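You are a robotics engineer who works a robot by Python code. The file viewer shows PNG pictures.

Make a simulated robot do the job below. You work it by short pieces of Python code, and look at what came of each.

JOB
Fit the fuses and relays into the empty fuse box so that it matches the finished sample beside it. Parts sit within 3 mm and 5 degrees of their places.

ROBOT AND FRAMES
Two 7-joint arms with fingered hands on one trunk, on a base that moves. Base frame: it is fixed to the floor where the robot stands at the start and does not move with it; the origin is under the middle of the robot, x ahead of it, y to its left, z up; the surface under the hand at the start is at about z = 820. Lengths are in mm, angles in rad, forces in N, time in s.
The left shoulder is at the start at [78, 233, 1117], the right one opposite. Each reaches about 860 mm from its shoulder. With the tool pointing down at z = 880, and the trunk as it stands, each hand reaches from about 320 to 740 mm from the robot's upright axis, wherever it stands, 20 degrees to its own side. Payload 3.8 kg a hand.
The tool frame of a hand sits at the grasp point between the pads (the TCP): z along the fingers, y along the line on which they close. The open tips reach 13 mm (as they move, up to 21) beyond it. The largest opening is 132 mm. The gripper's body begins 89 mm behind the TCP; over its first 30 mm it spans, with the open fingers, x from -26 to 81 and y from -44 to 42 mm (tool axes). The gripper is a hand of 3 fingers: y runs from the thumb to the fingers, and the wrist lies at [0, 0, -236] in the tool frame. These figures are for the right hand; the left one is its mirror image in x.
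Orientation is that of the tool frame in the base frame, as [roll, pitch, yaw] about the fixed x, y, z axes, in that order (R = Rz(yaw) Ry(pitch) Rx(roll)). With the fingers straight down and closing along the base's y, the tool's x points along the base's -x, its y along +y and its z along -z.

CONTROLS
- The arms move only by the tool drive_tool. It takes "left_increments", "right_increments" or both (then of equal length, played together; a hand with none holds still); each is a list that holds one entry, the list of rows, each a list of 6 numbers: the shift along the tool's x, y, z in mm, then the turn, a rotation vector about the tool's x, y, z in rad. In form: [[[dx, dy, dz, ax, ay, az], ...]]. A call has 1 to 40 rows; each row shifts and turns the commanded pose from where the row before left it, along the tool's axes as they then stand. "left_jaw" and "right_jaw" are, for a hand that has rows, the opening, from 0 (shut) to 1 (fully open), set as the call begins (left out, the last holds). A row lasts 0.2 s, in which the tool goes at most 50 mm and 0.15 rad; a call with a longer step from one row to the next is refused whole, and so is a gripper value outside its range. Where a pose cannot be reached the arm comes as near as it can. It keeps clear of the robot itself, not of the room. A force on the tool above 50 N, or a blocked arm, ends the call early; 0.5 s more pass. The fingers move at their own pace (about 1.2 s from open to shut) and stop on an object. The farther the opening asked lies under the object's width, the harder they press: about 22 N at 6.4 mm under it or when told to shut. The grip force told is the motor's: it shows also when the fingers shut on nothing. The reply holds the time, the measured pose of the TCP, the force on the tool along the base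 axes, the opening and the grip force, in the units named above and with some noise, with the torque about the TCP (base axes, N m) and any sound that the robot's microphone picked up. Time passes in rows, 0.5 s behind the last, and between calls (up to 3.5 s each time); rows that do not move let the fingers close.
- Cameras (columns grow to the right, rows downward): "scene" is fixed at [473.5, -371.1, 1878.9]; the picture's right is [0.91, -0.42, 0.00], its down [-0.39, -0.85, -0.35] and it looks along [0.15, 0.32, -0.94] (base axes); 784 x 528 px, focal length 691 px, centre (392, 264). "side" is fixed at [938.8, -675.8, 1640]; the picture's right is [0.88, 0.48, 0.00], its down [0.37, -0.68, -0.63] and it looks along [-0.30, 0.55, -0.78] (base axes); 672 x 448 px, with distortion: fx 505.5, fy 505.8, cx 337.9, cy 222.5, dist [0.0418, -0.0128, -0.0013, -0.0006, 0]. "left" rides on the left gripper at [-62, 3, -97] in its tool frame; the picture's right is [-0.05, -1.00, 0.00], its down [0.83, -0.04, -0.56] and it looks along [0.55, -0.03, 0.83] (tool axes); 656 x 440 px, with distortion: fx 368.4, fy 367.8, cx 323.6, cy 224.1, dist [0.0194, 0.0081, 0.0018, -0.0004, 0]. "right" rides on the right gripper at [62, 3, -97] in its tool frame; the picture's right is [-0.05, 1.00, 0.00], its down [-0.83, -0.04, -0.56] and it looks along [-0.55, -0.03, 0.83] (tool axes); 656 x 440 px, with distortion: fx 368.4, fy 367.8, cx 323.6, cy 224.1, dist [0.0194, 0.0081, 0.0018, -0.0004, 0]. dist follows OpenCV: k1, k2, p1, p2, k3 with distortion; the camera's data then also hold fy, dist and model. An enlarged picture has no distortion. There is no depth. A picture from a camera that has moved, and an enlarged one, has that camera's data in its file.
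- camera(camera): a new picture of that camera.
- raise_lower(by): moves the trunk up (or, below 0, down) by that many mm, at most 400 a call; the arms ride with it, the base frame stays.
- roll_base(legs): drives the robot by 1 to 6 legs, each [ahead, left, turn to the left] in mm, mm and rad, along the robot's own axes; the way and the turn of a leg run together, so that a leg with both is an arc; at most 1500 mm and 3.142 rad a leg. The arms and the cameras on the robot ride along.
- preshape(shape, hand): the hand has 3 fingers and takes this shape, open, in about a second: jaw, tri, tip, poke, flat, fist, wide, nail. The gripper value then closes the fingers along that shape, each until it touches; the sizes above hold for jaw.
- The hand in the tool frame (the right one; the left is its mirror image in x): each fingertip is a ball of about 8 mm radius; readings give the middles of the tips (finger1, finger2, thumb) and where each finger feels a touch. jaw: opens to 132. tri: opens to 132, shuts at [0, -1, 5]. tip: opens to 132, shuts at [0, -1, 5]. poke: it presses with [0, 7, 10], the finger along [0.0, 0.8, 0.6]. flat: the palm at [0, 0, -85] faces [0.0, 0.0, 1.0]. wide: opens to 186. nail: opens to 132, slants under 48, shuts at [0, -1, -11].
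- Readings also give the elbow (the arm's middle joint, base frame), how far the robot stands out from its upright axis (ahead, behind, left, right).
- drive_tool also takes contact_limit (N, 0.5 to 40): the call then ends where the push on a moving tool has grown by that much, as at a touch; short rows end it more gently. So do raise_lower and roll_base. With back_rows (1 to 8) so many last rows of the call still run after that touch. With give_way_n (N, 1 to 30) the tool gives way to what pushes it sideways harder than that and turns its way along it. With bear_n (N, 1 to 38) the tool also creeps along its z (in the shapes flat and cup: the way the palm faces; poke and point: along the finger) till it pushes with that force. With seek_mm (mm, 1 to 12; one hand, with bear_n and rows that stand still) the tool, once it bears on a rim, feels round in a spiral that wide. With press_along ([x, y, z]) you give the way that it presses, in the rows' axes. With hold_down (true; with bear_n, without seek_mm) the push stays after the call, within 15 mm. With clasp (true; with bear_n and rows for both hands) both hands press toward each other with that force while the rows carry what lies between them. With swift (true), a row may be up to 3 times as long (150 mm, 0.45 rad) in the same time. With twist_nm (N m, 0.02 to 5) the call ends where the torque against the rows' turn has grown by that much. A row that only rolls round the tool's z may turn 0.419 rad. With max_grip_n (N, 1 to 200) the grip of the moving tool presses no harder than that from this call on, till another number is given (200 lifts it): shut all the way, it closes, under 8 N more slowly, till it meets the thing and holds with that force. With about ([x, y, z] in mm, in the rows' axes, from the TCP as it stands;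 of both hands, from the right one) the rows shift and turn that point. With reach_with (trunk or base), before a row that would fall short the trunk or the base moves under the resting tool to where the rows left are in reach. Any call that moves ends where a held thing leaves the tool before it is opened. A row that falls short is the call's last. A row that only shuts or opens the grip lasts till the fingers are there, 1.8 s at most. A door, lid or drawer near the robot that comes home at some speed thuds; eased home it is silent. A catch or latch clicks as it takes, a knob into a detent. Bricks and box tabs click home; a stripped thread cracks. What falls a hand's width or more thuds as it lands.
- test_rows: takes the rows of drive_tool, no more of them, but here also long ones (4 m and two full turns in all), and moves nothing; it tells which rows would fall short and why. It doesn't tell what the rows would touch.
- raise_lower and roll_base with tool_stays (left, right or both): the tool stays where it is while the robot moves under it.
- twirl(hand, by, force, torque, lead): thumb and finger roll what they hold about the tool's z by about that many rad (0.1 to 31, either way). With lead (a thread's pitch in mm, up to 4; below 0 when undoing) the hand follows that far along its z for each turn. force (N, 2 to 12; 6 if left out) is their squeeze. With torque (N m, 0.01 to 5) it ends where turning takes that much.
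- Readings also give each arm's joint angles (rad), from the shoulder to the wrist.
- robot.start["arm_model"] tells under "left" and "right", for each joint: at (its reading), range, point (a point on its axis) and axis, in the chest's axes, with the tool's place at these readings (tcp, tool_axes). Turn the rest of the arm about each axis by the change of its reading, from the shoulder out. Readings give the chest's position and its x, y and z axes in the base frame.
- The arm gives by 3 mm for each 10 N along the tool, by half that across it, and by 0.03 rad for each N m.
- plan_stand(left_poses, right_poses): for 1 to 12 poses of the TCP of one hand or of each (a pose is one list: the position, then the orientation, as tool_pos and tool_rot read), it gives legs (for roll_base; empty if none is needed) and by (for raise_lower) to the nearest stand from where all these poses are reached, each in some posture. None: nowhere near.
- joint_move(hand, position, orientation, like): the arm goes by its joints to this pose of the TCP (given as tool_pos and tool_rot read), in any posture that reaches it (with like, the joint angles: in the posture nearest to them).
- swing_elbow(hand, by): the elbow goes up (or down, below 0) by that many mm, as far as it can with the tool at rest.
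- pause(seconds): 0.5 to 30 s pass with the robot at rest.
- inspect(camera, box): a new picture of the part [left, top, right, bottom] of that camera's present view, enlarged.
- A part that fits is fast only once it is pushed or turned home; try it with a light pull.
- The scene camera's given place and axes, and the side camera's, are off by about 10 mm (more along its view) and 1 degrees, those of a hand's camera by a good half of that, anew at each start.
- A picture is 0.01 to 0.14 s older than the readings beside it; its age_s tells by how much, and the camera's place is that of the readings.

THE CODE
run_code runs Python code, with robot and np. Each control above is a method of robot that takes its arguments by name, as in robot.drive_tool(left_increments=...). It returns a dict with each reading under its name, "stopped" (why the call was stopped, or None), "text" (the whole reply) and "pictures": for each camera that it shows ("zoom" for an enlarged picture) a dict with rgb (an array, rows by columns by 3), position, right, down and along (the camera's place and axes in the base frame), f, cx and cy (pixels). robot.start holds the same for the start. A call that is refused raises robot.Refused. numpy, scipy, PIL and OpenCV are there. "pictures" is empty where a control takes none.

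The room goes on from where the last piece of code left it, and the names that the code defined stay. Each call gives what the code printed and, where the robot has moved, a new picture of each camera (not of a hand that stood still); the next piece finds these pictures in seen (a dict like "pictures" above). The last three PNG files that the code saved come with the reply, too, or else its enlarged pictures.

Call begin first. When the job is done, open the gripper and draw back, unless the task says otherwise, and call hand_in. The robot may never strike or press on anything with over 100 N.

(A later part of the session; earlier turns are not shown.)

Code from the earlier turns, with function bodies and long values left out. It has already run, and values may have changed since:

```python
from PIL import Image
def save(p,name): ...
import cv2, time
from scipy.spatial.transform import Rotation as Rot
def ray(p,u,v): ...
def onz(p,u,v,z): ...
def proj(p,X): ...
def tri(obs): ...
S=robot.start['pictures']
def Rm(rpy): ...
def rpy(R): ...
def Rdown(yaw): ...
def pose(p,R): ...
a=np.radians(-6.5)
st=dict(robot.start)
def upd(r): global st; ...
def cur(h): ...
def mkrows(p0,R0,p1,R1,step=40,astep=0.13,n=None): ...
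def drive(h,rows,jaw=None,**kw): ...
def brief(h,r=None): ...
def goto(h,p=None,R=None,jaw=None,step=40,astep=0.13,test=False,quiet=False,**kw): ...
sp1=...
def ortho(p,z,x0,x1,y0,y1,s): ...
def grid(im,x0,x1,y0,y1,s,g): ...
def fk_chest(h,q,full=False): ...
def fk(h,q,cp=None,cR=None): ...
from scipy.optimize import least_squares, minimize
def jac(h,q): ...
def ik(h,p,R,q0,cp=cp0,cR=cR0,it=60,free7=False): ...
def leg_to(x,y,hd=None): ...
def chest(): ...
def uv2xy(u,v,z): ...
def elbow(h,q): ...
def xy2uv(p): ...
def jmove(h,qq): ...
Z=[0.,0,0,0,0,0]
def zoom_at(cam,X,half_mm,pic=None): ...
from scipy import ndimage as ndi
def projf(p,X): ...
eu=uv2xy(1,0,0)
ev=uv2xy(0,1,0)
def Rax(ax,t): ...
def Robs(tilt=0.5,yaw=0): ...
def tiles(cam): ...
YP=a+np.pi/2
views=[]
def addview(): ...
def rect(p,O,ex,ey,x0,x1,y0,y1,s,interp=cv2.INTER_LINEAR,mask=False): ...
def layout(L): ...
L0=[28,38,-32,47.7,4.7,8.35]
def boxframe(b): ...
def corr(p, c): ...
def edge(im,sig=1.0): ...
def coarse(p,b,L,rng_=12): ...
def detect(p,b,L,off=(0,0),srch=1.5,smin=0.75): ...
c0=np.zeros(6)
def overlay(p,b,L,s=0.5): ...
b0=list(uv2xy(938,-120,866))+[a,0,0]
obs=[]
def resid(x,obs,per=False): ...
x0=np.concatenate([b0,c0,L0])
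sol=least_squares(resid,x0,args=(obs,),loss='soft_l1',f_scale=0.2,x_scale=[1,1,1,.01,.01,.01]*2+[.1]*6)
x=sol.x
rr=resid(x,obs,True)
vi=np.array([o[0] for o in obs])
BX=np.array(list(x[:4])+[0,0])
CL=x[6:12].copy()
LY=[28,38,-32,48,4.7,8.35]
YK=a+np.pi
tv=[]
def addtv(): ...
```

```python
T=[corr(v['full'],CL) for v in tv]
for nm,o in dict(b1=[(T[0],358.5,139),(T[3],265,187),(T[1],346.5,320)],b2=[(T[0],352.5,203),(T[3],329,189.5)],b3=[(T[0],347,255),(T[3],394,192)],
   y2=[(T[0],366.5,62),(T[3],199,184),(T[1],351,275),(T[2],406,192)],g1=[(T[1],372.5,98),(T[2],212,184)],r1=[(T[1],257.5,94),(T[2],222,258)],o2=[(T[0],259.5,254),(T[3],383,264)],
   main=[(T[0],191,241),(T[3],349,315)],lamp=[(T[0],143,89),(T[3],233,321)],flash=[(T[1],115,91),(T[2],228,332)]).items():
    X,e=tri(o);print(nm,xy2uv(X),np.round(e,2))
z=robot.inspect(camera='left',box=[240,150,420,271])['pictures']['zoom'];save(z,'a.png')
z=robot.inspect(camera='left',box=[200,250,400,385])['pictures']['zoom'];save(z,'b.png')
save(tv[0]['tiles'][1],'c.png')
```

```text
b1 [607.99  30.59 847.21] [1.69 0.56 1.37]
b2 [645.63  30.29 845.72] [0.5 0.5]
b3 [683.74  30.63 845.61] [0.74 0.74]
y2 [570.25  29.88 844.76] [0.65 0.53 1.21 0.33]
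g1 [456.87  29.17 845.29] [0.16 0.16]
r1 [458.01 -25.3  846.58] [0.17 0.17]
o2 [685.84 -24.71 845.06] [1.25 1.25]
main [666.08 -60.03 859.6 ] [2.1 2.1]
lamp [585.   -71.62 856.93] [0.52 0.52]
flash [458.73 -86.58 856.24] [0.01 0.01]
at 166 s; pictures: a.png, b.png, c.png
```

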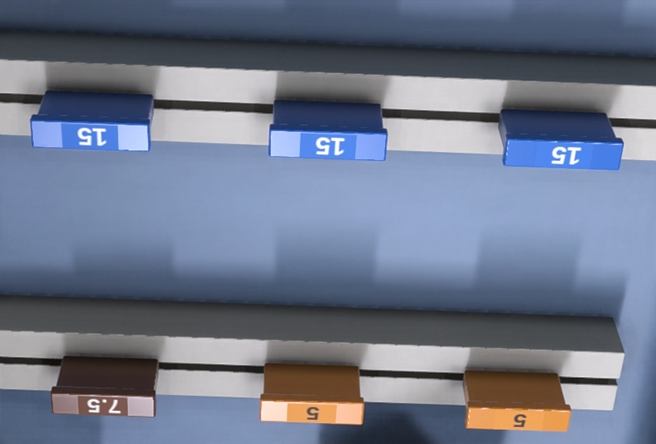

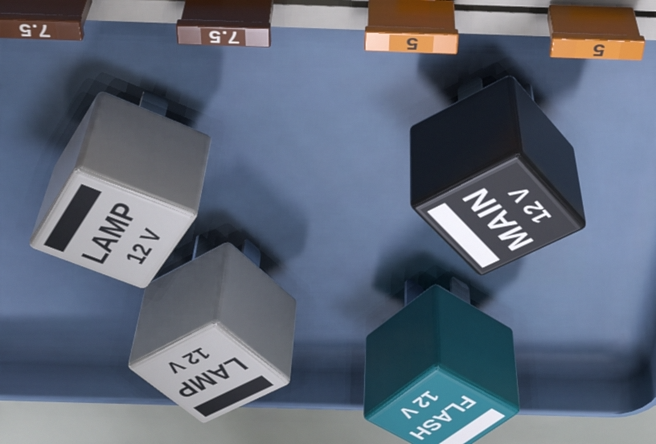

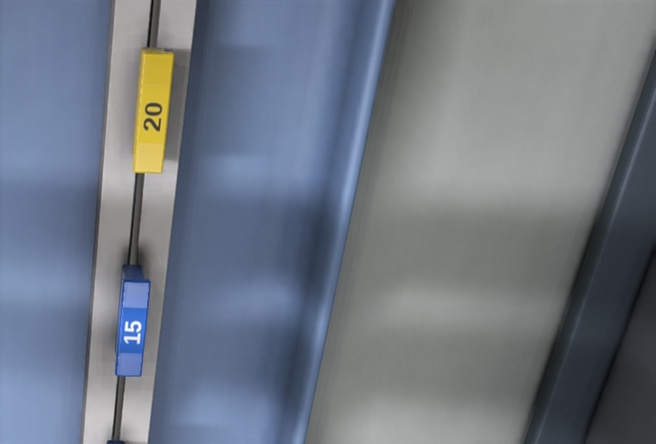

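```python
def onplane(p,u,v,O,n):
    o,d=ray(p,u,v);return o+d*((np.array(O)-o)@n)/(d@n)
z=corr(robot.inspect(camera='left',box=[240,150,420,271])['pictures']['zoom'],CL)
for u,v in [(269,128),(387,132),(386,161),(269,156)]: print('cap',xy2uv(onz(z,u,v,845.5)))
for u,v in [(273,100),(381,103)]: print('body bottom',xy2uv(onplane(z,u,v,uv2xy(0,32.5,0),ev)))
for u,v in [(200,63),(210,101),(210,110),(215,143)]: print('rail',xy2uv(onz(z,u,v,833.5)))
z=corr(robot.inspect(camera='left',box=[200,250,400,385])['pictures']['zoom'],CL)
C=[onz(z,u,v,857.5) for u,v in [(518,155),(586,229),(481,276),(411,209)]]
print([xy2uv(c) for c in C],[np.linalg.norm(C[i]-C[i-1]) for i in range(4)])
o,d=ray(z,511,76);t=((C[0]-o)[:2]@d[:2])/(d[:2]@d[:2]);print('relay bottom',xy2uv(o+t*d))
Image.fromarray(rect(corr(tv[3]['tiles'][1],CL),uv2xy(645,30,845.5),eu,ev,-15,15,-10,20,0.04)).save('a.png')
# sample heights
TS=[corr(S['left'],CL),corr(sp1,CL)]
for nm,o in dict(f15=[(TS[0],223,153),(TS[1],194,386)],f20=[(TS[0],223,82),(TS[1],204,304)],f30=[(TS[0],266,89),(TS[1],253,310)],lamp=[(TS[0],323,142),(TS[1],318,375)],main=[(TS[0],331,91),(TS[1],326,313)]).items():
    X,e=tri(o);print(nm,xy2uv(X),np.round(e,2))
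```

```text
cap [636.35  33.08 845.5 ]
cap [655.01  33.48 845.5 ]
cap [655.33  28.28 845.5 ]
cap [636.57  28.07 845.5 ]
body bottom [636.77  32.5  834.35]
body bottom [654.71  32.5  833.31]
rail [624.59  38.04 833.5 ]
rail [626.35  31.28 833.5 ]
rail [626.39  29.62 833.5 ]
rail [627.35  23.47 833.5 ]
[array([669.31, -42.2 , 857.5 ]), array([686.08, -62.86, 857.5 ]), array([665.26, -79.02, 857.5 ]), array([648.69, -59.05, 857.5 ])] [np.float64(26.632836632987164), np.float64(26.608697222380034), np.float64(26.351235455842097), np.float64(25.94579005952277)]
relay bottom [669.62 -42.14 833.43]
f15 [508.33 234.77 881.29] [1.01 1.01]
f20 [563.36 236.11 880.87] [0.91 0.91]
f30 [564.31 204.73 881.63] [1.2 1.2]
lamp [545.91 159.35 918.28] [1.12 1.12]
main [577.26 159.54 905.91] [0.98 0.98]
at 166 s; pictures: a.png
```

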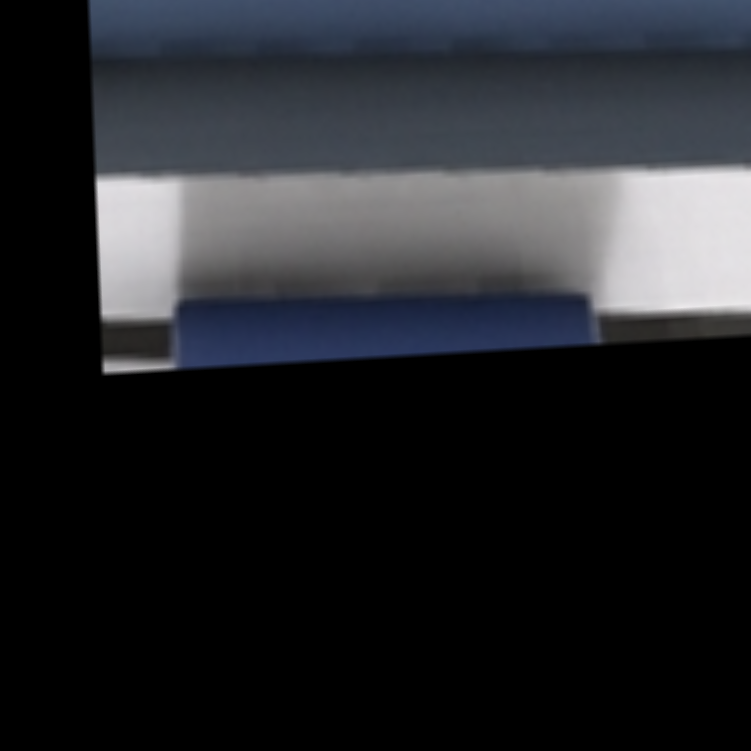

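```python
def settle(h,p,R,tol=0.3,atol=0.003,n=3,quiet=True,**kw):
    for i in range(n):
        p0,R0=cur(h)
        if np.linalg.norm(p0-p)<tol and np.linalg.norm(Rot.from_matrix(R0.T@R).as_rotvec())<atol: break
        r=drive(h,mkrows(p0,R0,np.array(p),R)+[Z],**kw)
        if not quiet: print('  settle',cur(h)[0]-p,Rot.from_matrix(cur(h)[1]@R.T).as_rotvec()*1000)
        if r['stopped']: break
goto('left',uv2xy(700,0,960),Rdown(YP+0.7),step=25)
goto('left',uv2xy(940,-120,930),Rdown(YK),step=25,jaw=14/132)
goto('right',uv2xy(1170,-120,875),Robs(0.55),step=20)
print(st['right_joint angles'],xy2uv(np.array(st['right_elbow'])))
settle('left',uv2xy(940,-120,900),Rdown(YK),quiet=False,tol=0.1,n=5)
print(st['left_fingertips'])
def up(z): return np.ascontiguousarray(z['rgb'][::-1,::-1]).astype(np.uint8)
z=zoom_at('right',cur('left')[0]+[0,0,0],50);Image.fromarray(up(z)).save('a.png')
```

```text
left t 167.5 p [694.3 -80.2 960.1] rpy [3.141, 0.004, -0.984] F [0.1, 0.1, 1.1] w 131.1 g 0.2 stop None
left t 170.1 p [ 921.  -224.5  931.6] rpy [3.136, 0.003, -0.11] F [-0.2, 0.2, -0.8] w 11.9 g 0.1 stop None
right t 171.8 p [1147.2 -252.3  875.9] rpy [3.137, 0.549, -0.111] F [-0.4, 0.6, 0.3] w 132.0 g 0.2 stop None
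[1.56, 1.531, -1.243, 1.813, -0.974, 1.136, 0.353] [1410.62 -389.11 1135.1 ]
  settle [-0.67 -0.86  0.2 ] [ 4.34 -2.51 -0.55]
  settle [-0.27  1.94  0.  ] [-4.56  0.52  1.45]
  settle [ 0.73 -2.06 -0.3 ] [ 4.34 -2.51 -0.55]
  settle [0.23 0.94 0.1 ] [-7.43  1.85  0.45]
  settle [0.33 1.04 0.1 ] [7.11 4.23 1.43]
[[-12.1, 13.2, 5.0], [12.0, 13.6, 4.9], [-0.3, -15.9, 4.1]]
at 175 s; pictures: scene, right, left, side, a.png
```

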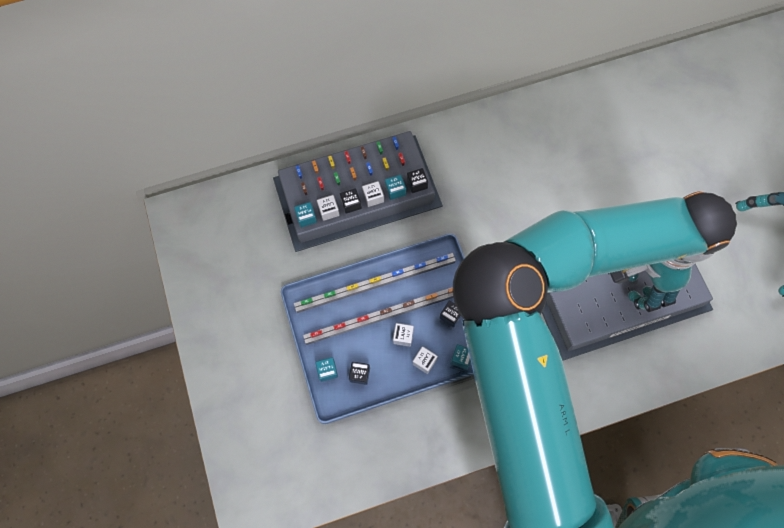

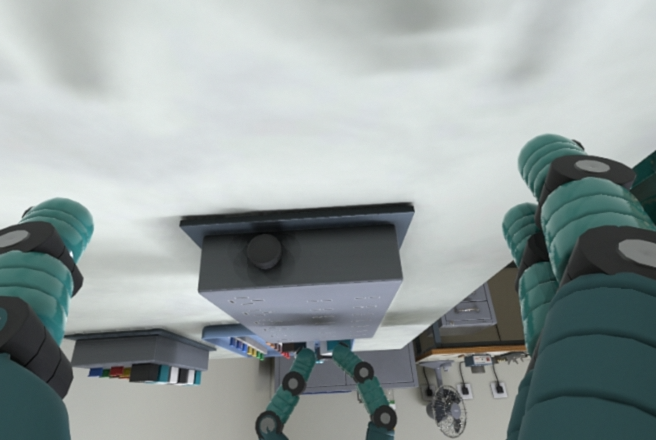

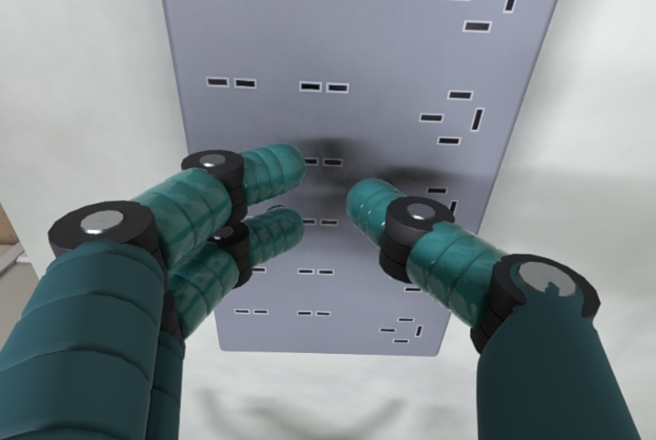

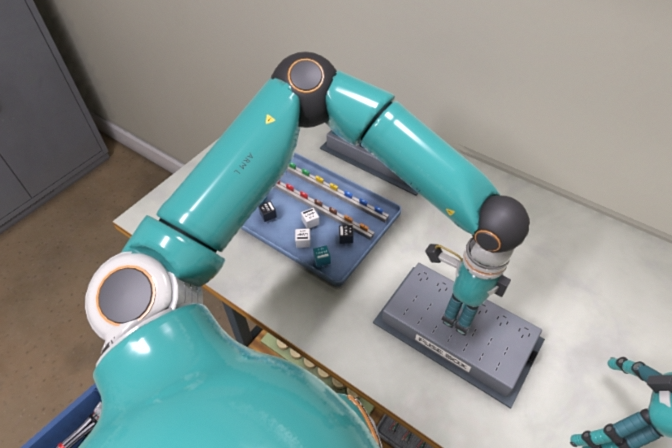

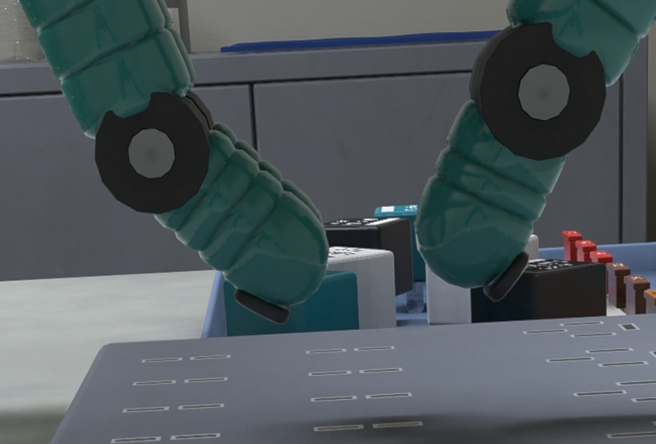

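```python
def camR(p): return np.stack([p['right'],p['down'],p['along']],1)
def pnp(pics,c0=np.zeros(6),srch=1.8,b=None,pri=(1.0,0.004),smin=0.75,verbose=False):
    # pics: pictures from one camera pose (mount corrected). returns correction in camera axes
    b=BX if b is None else b
    O,R=boxframe(b);lay=layout(LY);P=O+lay[:,:1]*R[:,0]+lay[:,1:2]*R[:,1];c=np.array(c0,float)
    ob=[(t,k,u) for t in pics for k,u,s in detect(corr(t,c),b,LY,srch=srch,smin=smin)]
    def f(c):
        cc={id(t):corr(t,c) for t in pics};res=[]
        for t,k,u in ob:
            p=cc[id(t)];res+=list((projf(p,P[k])[0]-u)*((P[k]-p['position'])@p['along'])/p['f']/0.05)
        return np.concatenate([res,(c[:3]-c0[:3])/pri[0],(c[3:]-c0[3:])/pri[1]])
    s=least_squares(f,c,loss='soft_l1',x_scale=[1,1,1,.01,.01,.01])
    if verbose: print('pnp n',len(ob),'rms',np.sqrt(np.mean(s.fun[:-6]**2))*0.05 if ob else None)
    return s.x,len(ob),(np.sqrt(np.mean(s.fun[:-6]**2))*0.05 if ob else 9)
# tool pose in the corrected left camera frame
p=robot.camera(camera='left')['pictures']['left'];tp,tR=cur('left')
print(tR.T@(p['position']-tp),(tR.T@camR(p)).round(4).tolist())
ms=[(v['pose'][1].T@(v['full']['position']-v['pose'][0]),v['pose'][1].T@camR(v['full'])) for v in views+tv]
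mt=np.mean([m[0] for m in ms],0);mR=Rot.from_matrix([m[1] for m in ms]).mean().as_matrix();print(mt,np.std([m[0] for m in ms],0))
MT=mt+mR@CL[:3];MR=mR@Rot.from_rotvec(CL[3:]).as_matrix()
def toolof(p):
    R=camR(p)@MR.T;return p['position']-R@MT,R
BO,BR=boxframe(BX)
def bx(x,y,z): return BO+BR@np.array([x,y,z],float)
def inb(p): return BR.T@(np.array(p)-BO)
RP=Rdown(BX[3]+np.pi/2)
def truepose():
    ps=[corr(robot.inspect(camera='left',box=b)['pictures']['zoom'],CL) for b in ([130,0,390,174],[300,0,560,174],[200,100,480,288])]
    c,n,rms=pnp(ps);return toolof(corr(ps[0],c)),toolof(ps[0]),n,rms
def stepb(d,rv=(0,0,0),n=1,extra=0,h='left',**kw):
    p0,R0=cur(h);d=R0.T@BR@np.array(d,float)/n;rv=R0.T@BR@np.array(rv,float)/n
    return drive(h,[[float(v) for v in np.r_[d,rv]]]*n+[Z]*extra,**kw)
goto('left',bx(-28,-32,35),RP,step=20)
def show():
    (tp,tR),(rp,rR),n,rms=truepose()
    print('read',inb(rp),(BR.T@Rot.from_matrix(rR@RP.T).as_rotvec()*1000).round(1),'true',inb(tp),(BR.T@Rot.from_matrix(tR@RP.T).as_rotvec()*1000).round(1),n,round(rms,3),st['left_joint angles'])
show()
for d in [(0,0,0),(.5,0,0),(.5,0,0),(.5,0,0),(-.5,0,0),(-.5,0,0),(-.5,0,0),(0,.5,0),(0,.5,0),(0,.5,0),(0,-.5,0),(0,-.5,0),(0,-.5,0),(0,0,-1),(0,0,-1),(0,0,-1),(0,0,1),(0,0,1),(0,0,1)]:
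    stepb(d);print(d,end=' ');show()
```

```text
[-62.22   4.29 -97.32] [[-0.0516, 0.8318, 0.5527], [-0.9986, -0.0432, -0.0281], [0.0005, -0.5534, 0.833]]
[-62.33   3.58 -97.77] [1.08 0.72 0.98]
left t 177.3 p [ 887.7 -255.7  896.6] rpy [-3.135, 0.0, -1.664] F [-0.2, -1.2, 0.1] w 11.5 g 0.0 stop None
read [-26.92 -31.91  33.99] [ 0.1 -6.4  0.3] true [-26.92 -31.91  33.99] [ 0.1 -6.4  0.3] 0 9 [2.204, 0.791, -1.597, 1.967, -1.349, 1.286, 0.173]
(0, 0, 0) read [-26.88 -31.84  33.91] [-0.3 -6.   1.8] true [-26.88 -31.84  33.91] [-0.3 -6.   1.8] 0 9 [2.203, 0.791, -1.597, 1.965, -1.349, 1.286, 0.173]
(0.5, 0, 0) read [-26.9  -31.89  33.94] [-0.7 -5.8  3.2] true [-26.9  -31.89  33.94] [-0.7 -5.8  3.2] 0 9 [2.203, 0.791, -1.597, 1.965, -1.349, 1.286, 0.175]
(0.5, 0, 0) read [-26.79 -31.88  33.94] [-0.7 -5.8  3.6] true [-26.79 -31.88  33.94] [-0.7 -5.8  3.6] 0 9 [2.204, 0.791, -1.597, 1.965, -1.349, 1.286, 0.175]
(0.5, 0, 0) read [-26.79 -31.88  33.94] [-0.7 -5.8  3.5] true [-26.79 -31.88  33.94] [-0.7 -5.8  3.5] 0 9 [2.204, 0.791, -1.597, 1.965, -1.349, 1.286, 0.175]
(-0.5, 0, 0) read [-26.79 -31.88  33.94] [-0.7 -5.8  3.5] true [-26.79 -31.88  33.94] [-0.7 -5.8  3.5] 0 9 [2.204, 0.791, -1.597, 1.965, -1.349, 1.286, 0.175]
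(-0.5, 0, 0) read [-26.79 -31.86  33.94] [-0.7 -5.8  3.5] true [-26.79 -31.86  33.94] [-0.7 -5.8  3.5] 0 9 [2.204, 0.791, -1.597, 1.965, -1.349, 1.286, 0.175]
(-0.5, 0, 0) read [-27.84 -32.81  35.97] [-1.2 -5.7 -4.8] true [-27.2  -33.26  35.42] [ 1.9 -5.6 -2.2] 20 0.019 [2.218, 0.794, -1.613, 1.967, -1.339, 1.278, 0.162]
(0, 0.5, 0) read [-26.91 -31.98  34.78] [-3.  -4.  -3.4] true [-26.91 -31.98  34.78] [-3.  -4.  -3.4] 0 9 [2.218, 0.791, -1.611, 1.965, -1.339, 1.278, 0.162]
(0, 0.5, 0) read [-26.89 -31.95  34.86] [-2.7 -4.2 -3.4] true [-26.89 -31.95  34.86] [-2.7 -4.2 -3.4] 0 9 [2.218, 0.791, -1.611, 1.965, -1.339, 1.278, 0.162]
(0, 0.5, 0) read [-28.4  -30.55  34.1 ] [-0.1 -6.4 -4.9] true [-28.4  -30.55  34.1 ] [-0.1 -6.4 -4.9] 0 9 [2.217, 0.794, -1.611, 1.963, -1.339, 1.278, 0.157]
(0, -0.5, 0) read [-28.3  -30.65  34.01] [-0.3 -6.1 -4.8] true [-28.3  -30.65  34.01] [-0.3 -6.1 -4.8] 0 9 [2.217, 0.794, -1.611, 1.963, -1.339, 1.278, 0.159]
(0, -0.5, 0) read [-27.86 -32.15  34.94] [-0.7 -4.4 -5.2] true [-27.86 -32.15  34.94] [-0.7 -4.4 -5.2] 0 9 [2.217, 0.794, -1.611, 1.967, -1.339, 1.278, 0.162]
(0, -0.5, 0) read [-27.75 -32.03  35.03] [-0.6 -4.6 -5.3] true [-27.75 -32.03  35.03] [-0.6 -4.6 -5.3] 0 9 [2.217, 0.794, -1.611, 1.967, -1.339, 1.278, 0.162]
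(0, 0, -1) read [-28.42 -31.67  34.96] [ 0.5 -3.5 -5.7] true [-28.42 -31.67  34.96] [ 0.5 -3.5 -5.7] 0 9 [2.215, 0.794, -1.613, 1.967, -1.342, 1.276, 0.162]
(0, 0, -1) read [-26.74 -32.    33.01] [-0.3 -5.4 -4.9] true [-26.74 -32.    33.01] [-0.3 -5.4 -4.9] 0 9 [2.213, 0.789, -1.613, 1.965, -1.344, 1.274, 0.164]
(0, 0, -1) read [-28.65 -32.24  31.9 ] [-2.  -3.7 -4. ] true [-28.65 -32.24  31.9 ] [-2.  -3.7 -4. ] 0 9 [2.211, 0.789, -1.614, 1.965, -1.346, 1.274, 0.164]
(0, 0, 1) read [-29.26 -32.17  32.07] [ 0.5 -5.4 -7. ] true [-29.26 -32.17  32.07] [ 0.5 -5.4 -7. ] 0 9 [2.211, 0.792, -1.614, 1.97, -1.347, 1.272, 0.166]
(0, 0, 1) read [-27.97 -33.47  32.75] [-0.8 -4.4 -4.2] true [-27.97 -33.47  32.75] [-0.8 -4.4 -4.2] 0 9 [2.215, 0.791, -1.613, 1.969, -1.344, 1.276, 0.168]
(0, 0, 1) read [-26.69 -33.02  33.58] [-1.5 -5.1 -5. ] true [-26.72 -33.14  35.09] [ 1.9 -6.1 -3.3] 20 0.017 [2.217, 0.792, -1.609, 1.967, -1.34, 1.278, 0.162]
at 185 s; pictures: scene, left, side, 319_zoom.png, 320_zoom.png, 321_zoom.png
```

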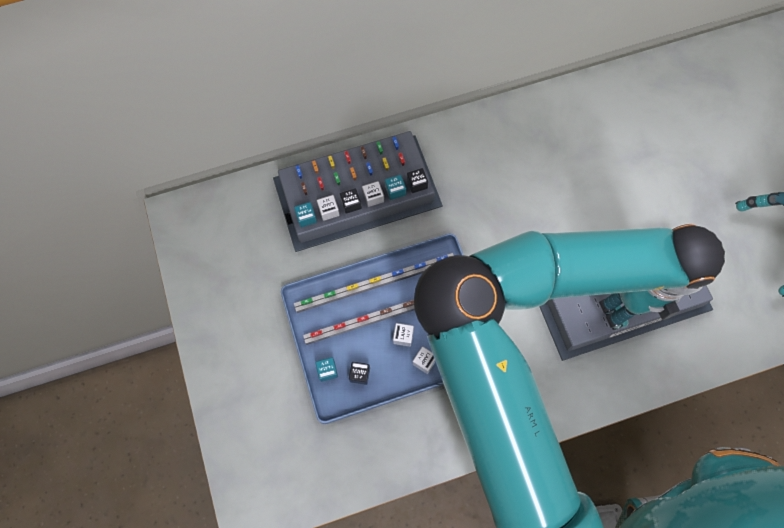

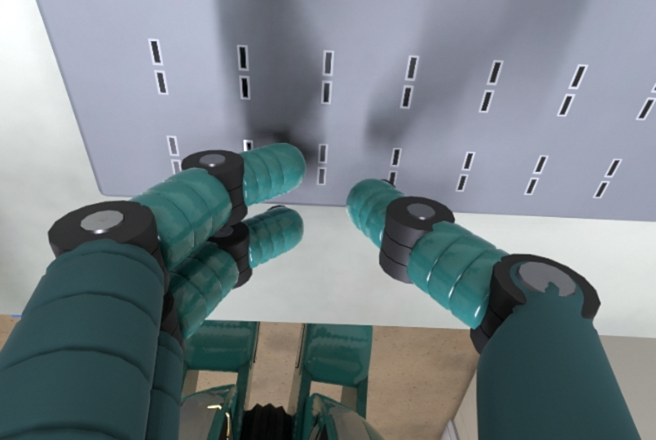

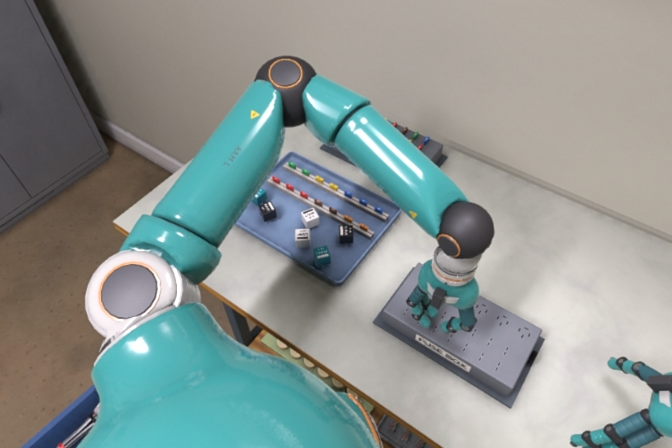

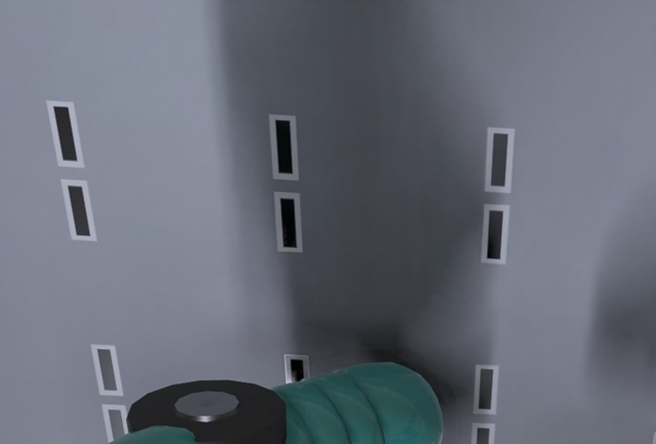

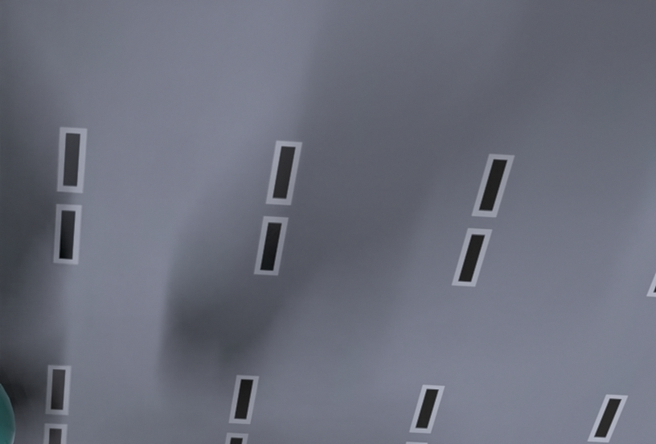

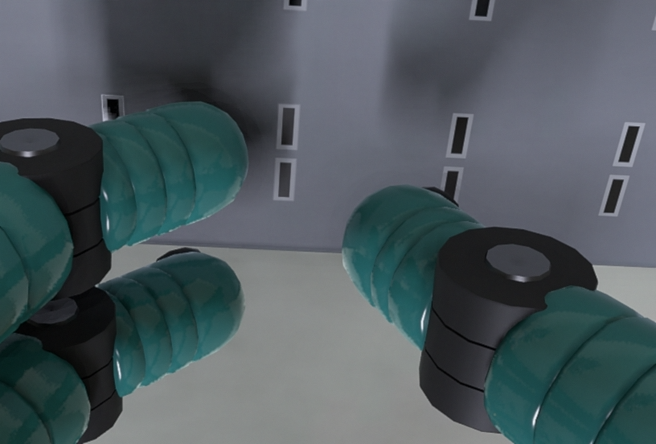

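```python
def coarse2(pics,b,rng_=4,s=0.2):
    O,R=boxframe(b);n=int(round(rng_/s));acc=np.zeros((2*n+1,2*n+1));cnt=0
    for p in pics:
        H,W=p['rgb'].shape[:2]
        for k,(x,y,o) in enumerate(layout(LY)):
            c=O+R[:,0]*x+R[:,1]*y;u,v=projf(p,c)[0]
            if not(0<u<W and 0<v<H): continue
            w,h=(5.,2.4) if o else (2.4,5. if k>=28 else 4.4)
            im,m=rect(p,c,R[:,0],R[:,1],-w-rng_,w+rng_,-h-rng_,h+rng_,s,mask=True)
            if m.mean()<0.9: continue
            E=np.minimum(edge(im,1.2),8).astype(np.float32);E[~ndi.binary_erosion(m,iterations=4,border_value=1)]=0
            T=np.zeros((E.shape[0]-2*n,E.shape[1]-2*n),np.float32);q=int(round(0.8/s));T[q:-q,q:-q]=1;T=ndi.gaussian_filter(T,1.)
            acc+=np.maximum(cv2.matchTemplate(E,T,cv2.TM_CCOEFF_NORMED),0)**2;cnt+=1
    j,i=np.unravel_index(acc.argmax(),acc.shape)
    return np.array([(i-n)*s,(n-j)*s]),acc.max()/max(cnt,1)
def pnp2(pics,pri=(1.5,0.006),rng_=4,verbose=False):
    off,sc=coarse2(pics,BX,rng_)
    c=np.r_[camR(pics[0]).T@(-BR[:,0]*off[0]-BR[:,1]*off[1]),0,0,0]
    c,n,rms=pnp(pics,c,pri=pri)
    c,n,rms=pnp(pics,c,pri=pri,srch=1.2)
    if verbose: print('pnp',off,round(sc,2),n,round(rms,3),c[:3],(c[3:]*1000).round(1))
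    return c,n,rms
for v in views:
    ps=[corr(t,CL) for t in v['tiles']];c,n,rms=pnp2(ps);tp,tR=toolof(corr(ps[0],c));cp_,cR_=toolof(ps[0]);rp,rR=v['pose']
    v['true']=(tp,tR)
    print(n,round(rms,3),'cam-true',cp_-tp,(Rot.from_matrix(cR_@tR.T).as_rotvec()*1000).round(1),'read-true',rp-tp,(Rot.from_matrix(rR@tR.T).as_rotvec()*1000).round(1))
```

```text
52 0.03 cam-true [ 0.16  0.37 -0.54] [-5.  -0.4 -1.1] read-true [ 0.2   1.05 -0.87] [-3.6  1.3 -1.4]
29 0.028 cam-true [-0.31  0.84  0.42] [-5.7  0.8  0.2] read-true [-0.42  2.54 -0.09] [-3.1  1.1 -1.9]
47 0.027 cam-true [ 0.18 -0.31 -0.98] [-5.6 -1.3 -2.3] read-true [-0.51  0.33  0.54] [-6.4  0.1 -1. ]
18 0.029 cam-true [-1.46 -1.31 -0.98] [-4.5  2.  -1.4] read-true [-1.76 -0.46  0.28] [-3.5  0.5 -0.4]
48 0.03 cam-true [ 0.48  0.89 -1.46] [-4.   3.1 -1. ] read-true [-0.51 -0.59 -0.83] [-4.2  4.4  1.6]
50 0.029 cam-true [-0.3   0.78  1.78] [-6.2 -3.3 -0. ] read-true [-0.61  1.93  0.13] [-6.4 -4.1 -2.5]
44 0.031 cam-true [-0.4   0.58  0.  ] [-1.3 -5.1 -0.9] read-true [-0.01  2.27 -0.12] [-0.6 -5.3 -0.1]
33 0.03 cam-true [-0.41  0.87  0.36] [-1.5 -7.  -1.2] read-true [-0.72 -0.14 -0.99] [-0.1 -5.3 -2.9]
48 0.026 cam-true [-1.14 -1.13 -0.21] [ 3.  -6.2 -1.2] read-true [ 0.43  1.05 -0.65] [ 2.7 -4.9 -1.1]
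47 0.029 cam-true [-0.12  0.07 -0.44] [-3.8 -2.2  0.2] read-true [0.27 1.09 0.31] [-5.3 -2.8 -0. ]
at 185 s; pictures: none, as the robot has not moved
```

```python
# refit mount + box pose from per-view PnP poses
for v in views:
    ps=[corr(t,CL) for t in v['tiles']];c,n,rms=pnp2(ps);pc=corr(ps[0],c);v['cb']=(BR.T@(pc['position']-BO),BR.T@camR(pc))
def fres(x,mode):
    O,R=boxframe([x[0],x[1],x[2],x[3],0,0]);res=[]
    for v in views:
        pw=O+R@v['cb'][0];Rw=R@v['cb'][1]
        if mode=='cam': q=corr(v['full'],x[4:10]);pe,Re=q['position'],camR(q)
        else: pe=v['pose'][0]+v['pose'][1]@x[4:7];Re=v['pose'][1]@mR@Rot.from_rotvec(x[7:10]).as_matrix()
        res+=list(pe-pw)+list(Rot.from_matrix(Re@Rw.T).as_rotvec()*400)
    return np.array(res)
s1=least_squares(fres,np.r_[BX[:4],CL],args=('cam',));print(xy2uv(s1.x[:3]),np.degrees(s1.x[3]),s1.x[4:7],s1.x[7:]*1000,s1.fun.reshape(-1,6).std(0))
s2=least_squares(fres,np.r_[BX[:4],MT,CL[3:]],args=('read',));print(xy2uv(s2.x[:3]),np.degrees(s2.x[3]),s2.x[4:7],s2.x[7:]*1000,s2.fun.reshape(-1,6).std(0))
print(mt+mR@s1.x[4:7])
CL=s1.x[4:10].copy();BX=np.r_[(s1.x[:4]+s2.x[:4])/2,0,0];BO,BR=boxframe(BX);RP=Rdown(BX[3]+np.pi/2)
MT=(s2.x[4:7]+mt+mR@s1.x[4:7])/2;MR=mR@Rot.from_rotvec((s1.x[7:]+s2.x[7:])/2).as_matrix()
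def truepose():
    ps=[corr(robot.inspect(camera='left',box=b)['pictures']['zoom'],CL) for b in ([130,0,390,174],[300,0,560,174])]
    c,n,rms=pnp2(ps);return toolof(corr(ps[0],c)),toolof(ps[0]),n,rms
def show():
    (tp,tR),(cp_,rR),n,rms=truepose()
    print('true',inb(tp),(BR.T@Rot.from_matrix(tR@RP.T).as_rotvec()*1000).round(1),'cam',inb(cp_),'read',inb(cur('left')[0]),n,round(rms,3),st['time'],st['left_joint angles'])
show();show()
upd(robot.pause(seconds=1));show()
for d in [(0,0,0),(.5,0,0),(.5,0,0),(.5,0,0),(.5,0,0),(-.5,0,0),(-.5,0,0),(-.5,0,0),(-.5,0,0),(0,.5,0),(0,.5,0),(0,.5,0),(0,-.5,0),(0,-.5,0),(0,-.5,0),(0,0,-1),(0,0,-1),(0,0,-1),(0,0,1),(0,0,1),(0,0,1)]:
    stepb(d);print(d,end=' ');show()
Image.new('RGB',(8,8)).save('a.png')
```

```text
[ 937.9  -121.63  865.76] -6.169866126871855 [-0.22  2.46 -0.15] [ 5.14 -1.99  0.55] [0.33 0.77 0.79 0.23 0.45 0.32]
[ 937.67 -120.4   866.88] -6.578106237507308 [ -61.1     2.92 -100.36] [ 4.74 -5.76  6.48] [0.48 0.45 0.52 0.46 0.2  0.47]
[-60.36   3.7  -99.26]
true [-26.98 -33.15  31.78] [-2.5 -6.1  9.2] cam [-25.8  -34.27  29.96] read [-27.38 -32.85  31.88] 17 0.018 185.3 [2.217, 0.792, -1.609, 1.967, -1.34, 1.278, 0.162]
true [-26.99 -33.15  31.78] [-2.5 -6.1  9.2] cam [-25.8  -34.27  29.96] read [-27.38 -32.85  31.88] 17 0.018 185.3 [2.217, 0.792, -1.609, 1.967, -1.34, 1.278, 0.162]
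true [-26.73 -33.68  31.54] [-2.3 -5.8  9.1] cam [-26.86 -33.85  31.19] read [-26.12 -33.31  32.18] 17 0.019 186.3 [2.217, 0.792, -1.609, 1.967, -1.34, 1.278, 0.164]
(0, 0, 0) true [-26.72 -33.67  31.54] [-2.3 -5.8  9. ] cam [-26.86 -33.85  31.19] read [-26.12 -33.31  32.18] 17 0.019 186.5 [2.217, 0.792, -1.609, 1.967, -1.34, 1.278, 0.164]
(0.5, 0, 0) true [-25.91 -34.06  31.4 ] [-1.7 -5.6  9.1] cam [-25.44 -34.4   29.78] read [-25.51 -33.44  31.78] 13 0.018 187.1 [2.217, 0.789, -1.609, 1.965, -1.34, 1.278, 0.166]
(0.5, 0, 0) true [-25.75 -33.98  31.58] [-1.5 -5.8  9.3] cam [-25.32 -34.25  29.97] read [-25.41 -33.43  31.88] 13 0.018 187.4 [2.217, 0.789, -1.609, 1.965, -1.34, 1.278, 0.166]
(0.5, 0, 0) true [-25.72 -34.02  31.57] [-1.3 -5.7  9.1] cam [-25.33 -34.34  29.95] read [-25.41 -33.43  31.88] 13 0.018 187.7 [2.217, 0.789, -1.609, 1.965, -1.34, 1.278, 0.166]
(0.5, 0, 0) true [-25.75 -34.05  31.56] [-1.4 -5.6  9. ] cam [-25.34 -34.35  29.87] read [-25.51 -33.44  31.88] 13 0.018 188.0 [2.217, 0.789, -1.609, 1.965, -1.34, 1.278, 0.166]
(-0.5, 0, 0) true [-25.79 -33.95  30.66] [-1.4 -5.6  9.2] cam [-27.08 -34.5   29.83] read [-24.69 -33.55  30.38] 13 0.018 188.5 [2.215, 0.787, -1.611, 1.965, -1.342, 1.278, 0.166]
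(-0.5, 0, 0) true [-25.71 -34.12  31.33] [-1.8 -5.7  8.9] cam [-25.03 -33.34  31.23] read [-25.94 -34.09  31.68] 13 0.018 189.0 [2.215, 0.789, -1.609, 1.965, -1.34, 1.278, 0.166]
(-0.5, 0, 0) true [-26.57 -33.68  31.71] [-2.  -6.   9.3] cam [-26.35 -33.98  31.97] read [-27.03 -33.31  31.28] 17 0.019 189.5 [2.215, 0.792, -1.609, 1.967, -1.34, 1.278, 0.164]
(-0.5, 0, 0) true [-27.71 -33.39  30.53] [-2.4 -5.5  8.8] cam [-28.35 -34.04  29.12] read [-27.78 -32.89  30.88] 16 0.019 190.1 [2.213, 0.794, -1.611, 1.969, -1.344, 1.278, 0.164]
(0, 0.5, 0) true [-28.01 -33.22  31.16] [-2.3 -5.8  9. ] cam [-28.86 -33.85  29.59] read [-28.21 -32.64  31.28] 16 0.02 190.6 [2.213, 0.796, -1.609, 1.97, -1.344, 1.278, 0.162]
(0, 0.5, 0) true [-28.16 -33.27  30.98] [-2.3 -5.5  8.8] cam [-28.9  -33.87  29.5 ] read [-28.31 -32.65  31.18] 16 0.02 190.9 [2.213, 0.796, -1.609, 1.97, -1.344, 1.278, 0.162]
(0, 0.5, 0) true [-27.88 -32.35  31.86] [-2.7 -5.9  9.1] cam [-28.2  -32.62  32.42] read [-28.61 -32.68  32.08] 16 0.019 191.3 [2.213, 0.796, -1.609, 1.965, -1.34, 1.279, 0.159]
(0, -0.5, 0) true [-27.88 -32.26  32.02] [-2.5 -5.8  9.2] cam [-28.3  -32.59  32.51] read [-28.61 -32.68  32.18] 16 0.018 191.6 [2.215, 0.796, -1.609, 1.965, -1.34, 1.279, 0.159]
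(0, -0.5, 0) true [-28.21 -33.34  31.96] [-2.5 -5.6  9. ] cam [-27.38 -34.87  31.05] read [-29.03 -32.53  32.58] 17 0.018 192.0 [2.215, 0.796, -1.609, 1.97, -1.34, 1.279, 0.162]
(0, -0.5, 0) true [-27.32 -33.61  31.98] [-2.4 -5.6  9.4] cam [-27.03 -34.22  30.58] read [-27.73 -32.48  31.08] 17 0.018 192.4 [2.215, 0.794, -1.607, 1.969, -1.34, 1.279, 0.164]
(0, 0, -1) true [-27.22 -33.51  31.17] [-2.2 -5.6  9.1] cam [-26.95 -34.73  30.38] read [-26.81 -31.67  30.48] 17 0.017 192.9 [2.213, 0.792, -1.609, 1.969, -1.344, 1.279, 0.164]
(0, 0, -1) true [-27.26 -33.48  30.08] [-2.4 -5.4  9.1] cam [-26.9  -32.51  28.71] read [-27.24 -33.23  29.58] 16 0.019 193.4 [2.211, 0.792, -1.609, 1.969, -1.346, 1.278, 0.164]
(0, 0, -1) true [-27.29 -33.44  29.03] [-2.3 -5.3  9.1] cam [-27.41 -32.81  28.64] read [-27.17 -32.92  28.88] 16 0.019 193.9 [2.21, 0.791, -1.611, 1.969, -1.347, 1.276, 0.166]
(0, 0, 1) true [-27.22 -33.57  29.94] [-2.5 -5.6  8.8] cam [-27.66 -34.2   28.98] read [-27.53 -32.46  29.78] 16 0.019 194.4 [2.211, 0.792, -1.609, 1.969, -1.346, 1.278, 0.166]
(0, 0, 1) true [-27.52 -34.58  31.08] [-2.4 -5.8  9. ] cam [-27.79 -34.74  29.77] read [-27.29 -34.55  30.08] 17 0.018 194.9 [2.213, 0.794, -1.607, 1.972, -1.344, 1.278, 0.168]
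(0, 0, 1) true [-27.21 -33.65  32.11] [-2.7 -6.   9.2] cam [-28.22 -34.22  31.21] read [-26.52 -33.35  31.68] 17 0.018 195.4 [2.215, 0.794, -1.607, 1.969, -1.34, 1.281, 0.164]
at 195 s; pictures: scene, side, a.png
```

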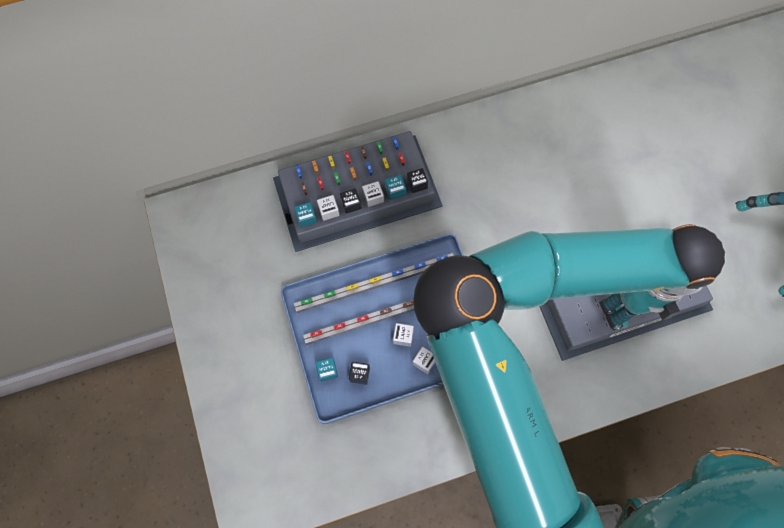

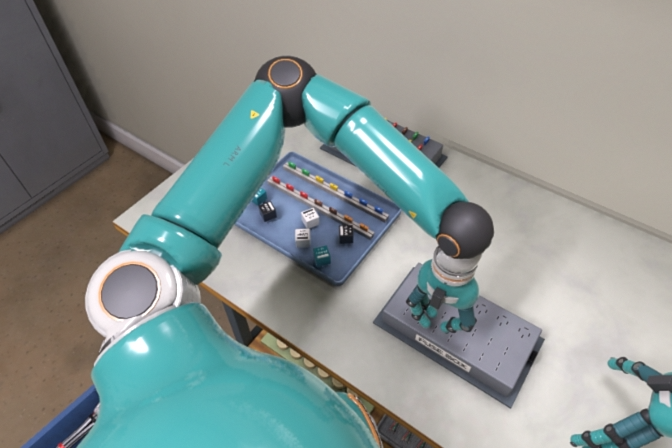

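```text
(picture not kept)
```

```python
def intool(p):
    q=dict(p);q['position']=MT.copy();q['right'],q['down'],q['along']=MR.T;return q
def ball(im,p,c,r,col=(255,0,0)):
    d=np.array(c)-p['position'];d/=np.linalg.norm(d);e1=np.cross(d,[0,1,0.1]);e1/=np.linalg.norm(e1);e2=np.cross(d,e1)
    th=np.linspace(0,2*np.pi,40)
    for u,v in projf(p,np.array(c)+r*(np.cos(th)[:,None]*e1+np.sin(th)[:,None]*e2)): cv2.circle(im,(int(u),int(v)),1,col,-1)
z=intool(robot.inspect(camera='left',box=[220,130,430,271])['pictures']['zoom']);im=np.ascontiguousarray(z['rgb']).astype(np.uint8).copy()
print(st['left_fingertips'])
for c in st['left_fingertips']: ball(im,z,c,8)
Image.fromarray(im).resize((1312,888)).save('a.png')
```

```text
[[-12.1, 13.2, 5.0], [12.0, 13.6, 4.9], [-0.3, -15.9, 4.1]]
at 195 s; pictures: a.png
```

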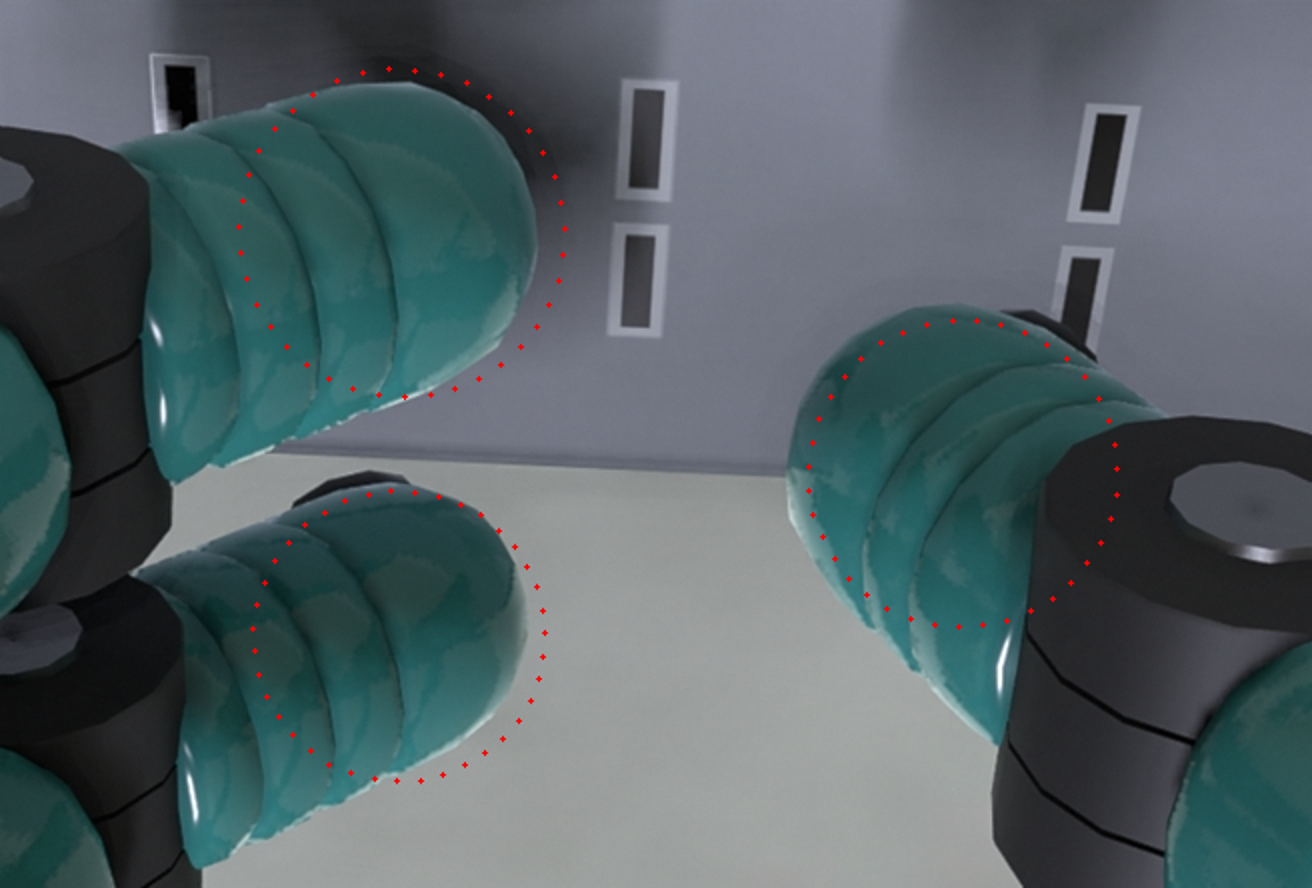

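```python
def gridim(im,x0,y1,s,g):
    im=np.ascontiguousarray(im).copy();H,W=im.shape[:2]
    for xx in np.arange(np.ceil(x0/g)*g,x0+W*s,g):
        u=int(round((xx-x0)/s));cv2.line(im,(u,0),(u,H),(255,255,0),1);cv2.putText(im,str(int(xx)),(u+2,12),0,0.45,(255,0,0),1)
    for yy in np.arange(np.ceil((y1-H*s)/g)*g,y1,g):
        v=int(round((y1-yy)/s));cv2.line(im,(0,v),(W,v),(255,255,0),1);cv2.putText(im,str(int(yy)),(2,v-2),0,0.45,(255,0,0),1)
    return im
goto('left',bx(-28,-32,90),RP,step=25,jaw=1.0)
Rt=Rax(eu,0.45)@Rdown(YP)
goto('left',uv2xy(575,-75,980),Rt,step=30)
upd(robot.pause(seconds=0.5))
top=corr(robot.camera(camera='left')['pictures']['left'],CL)
Image.fromarray(gridim(rect(top,[0,0,857.5],eu,ev,420,730,-160,60,0.3),420,60,0.3,50)).save('a.png')
```

```text
left t 196.5 p [ 887.3 -253.7  957.5] rpy [3.14, 0.003, -1.681] F [-0.1, -0.6, 0.1] w 119.6 g 0.0 stop None
left t 199.5 p [ 562.  -140.3  977.2] rpy [3.139, 0.443, -1.689] F [-0.1, 0.0, -0.7] w 130.6 g 0.0 stop None
at 200 s; pictures: scene, left, side, a.png
```

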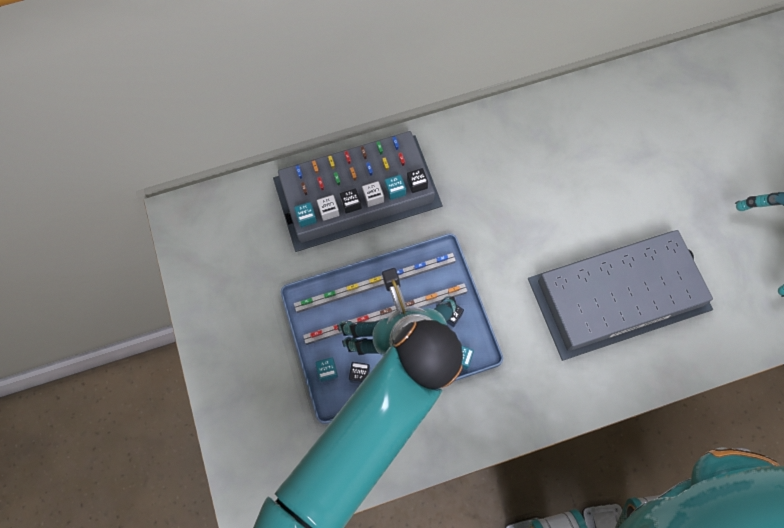

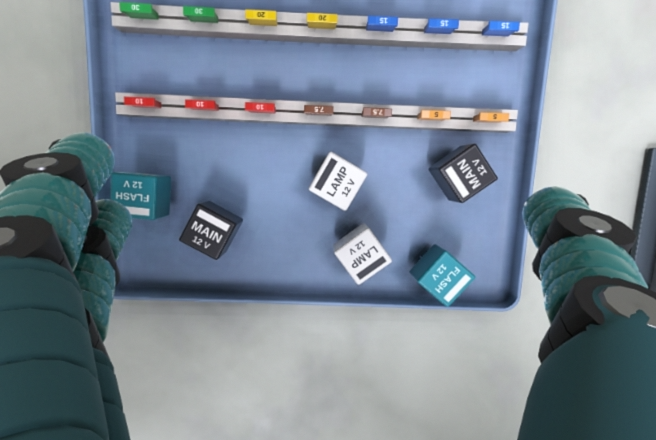

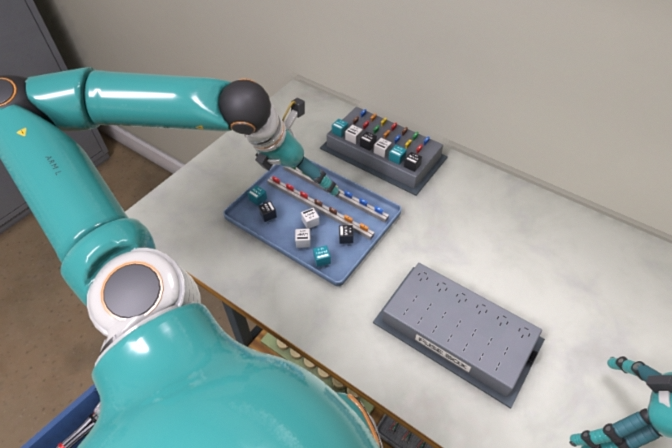

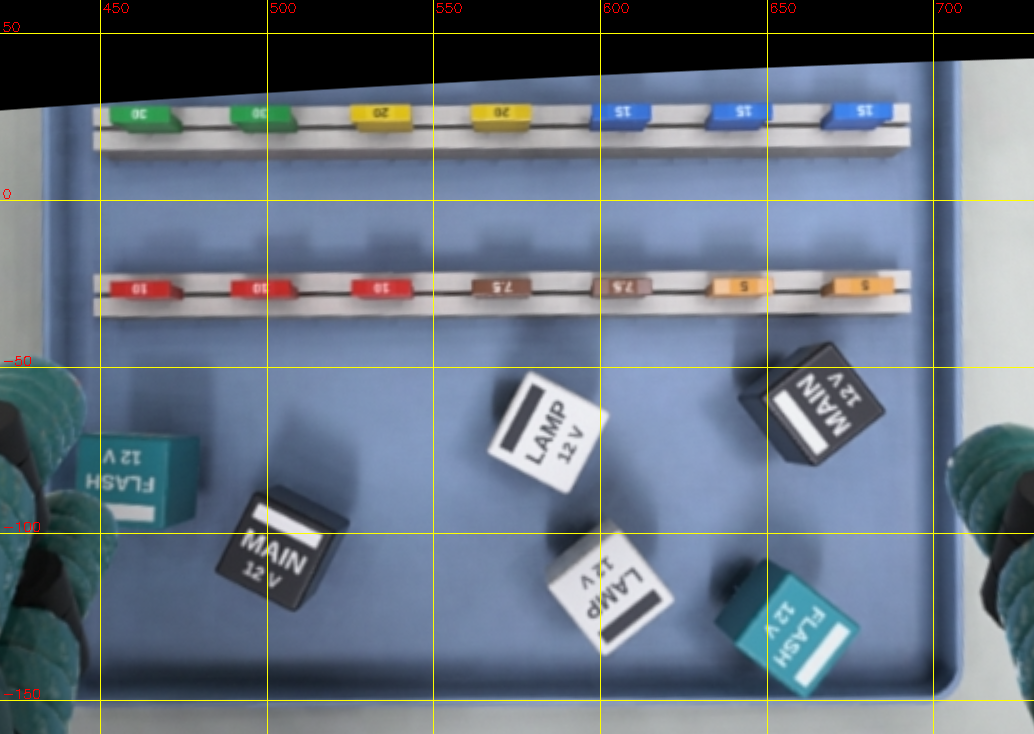

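```python
E={'left':cur('left'),'right':cur('right')}
def Rpsi(d): return Rdown(a+np.radians(d))
def mv(p=None,R=None,jaw=None,h='left',step=30,astep=0.13,n=None,extra=0,quiet=False,**kw):
    p0,R0=E[h];p1=p0 if p is None else np.array(p,float);R1=R0 if R is None else R
    rows=mkrows(p0,R0,p1,R1,step,astep,n)+[Z]*extra
    r=drive(h,rows,jaw,**kw)
    E[h]=(p1,R1)
    dp=cur(h)[0]-p1;dr=Rot.from_matrix(cur(h)[1]@R1.T).as_rotvec()
    if r['stopped'] or np.linalg.norm(dp)>5 or np.linalg.norm(dr)>0.03:
        E[h]=cur(h);print('  RESYNC',r['stopped'],dp,dr)
    if not quiet: print(h,'uvz',xy2uv(cur(h)[0]),'d',dp,(dr*1000).round(0),'F',st[h+'_ft_force'],'w',st[h+'_grip_width'],'g',st[h+'_grasp_force'],'q7',st[h+'_joint angles'][6],snd(r))
    return r
def snd(r): return {k:v for k,v in r.items() if 'sound' in k or 'heard' in k or 'touch' in k} or ''
mv(uv2xy(501,-108,930),Rpsi(152),jaw=42/132)
mv(uv2xy(501,-108,880))
print(st['left_fingertips'])
def zl(box): return robot.inspect(camera='left',box=box)['pictures']['zoom']
z=zl([200,60,450,228]);save(z,'a.png')
```

```text
left uvz [ 502.29 -110.05  931.4 ] d [ 1.05 -2.18  1.4 ] [6. 2. 4.] F [-0.1, 0.6, 0.4] w 37.9 g 0.2 q7 0.168 
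left uvz [ 502.91 -107.56  881.2 ] d [1.95 0.22 1.2 ] [4. 2. 4.] F [0.6, 0.8, -0.2] w 41.8 g 0.0 q7 0.185 
[[-11.7, 28.0, 5.2], [12.0, 28.0, 4.5], [-0.1, -30.4, 3.8]]
at 203 s; pictures: scene, left, side, a.png
```

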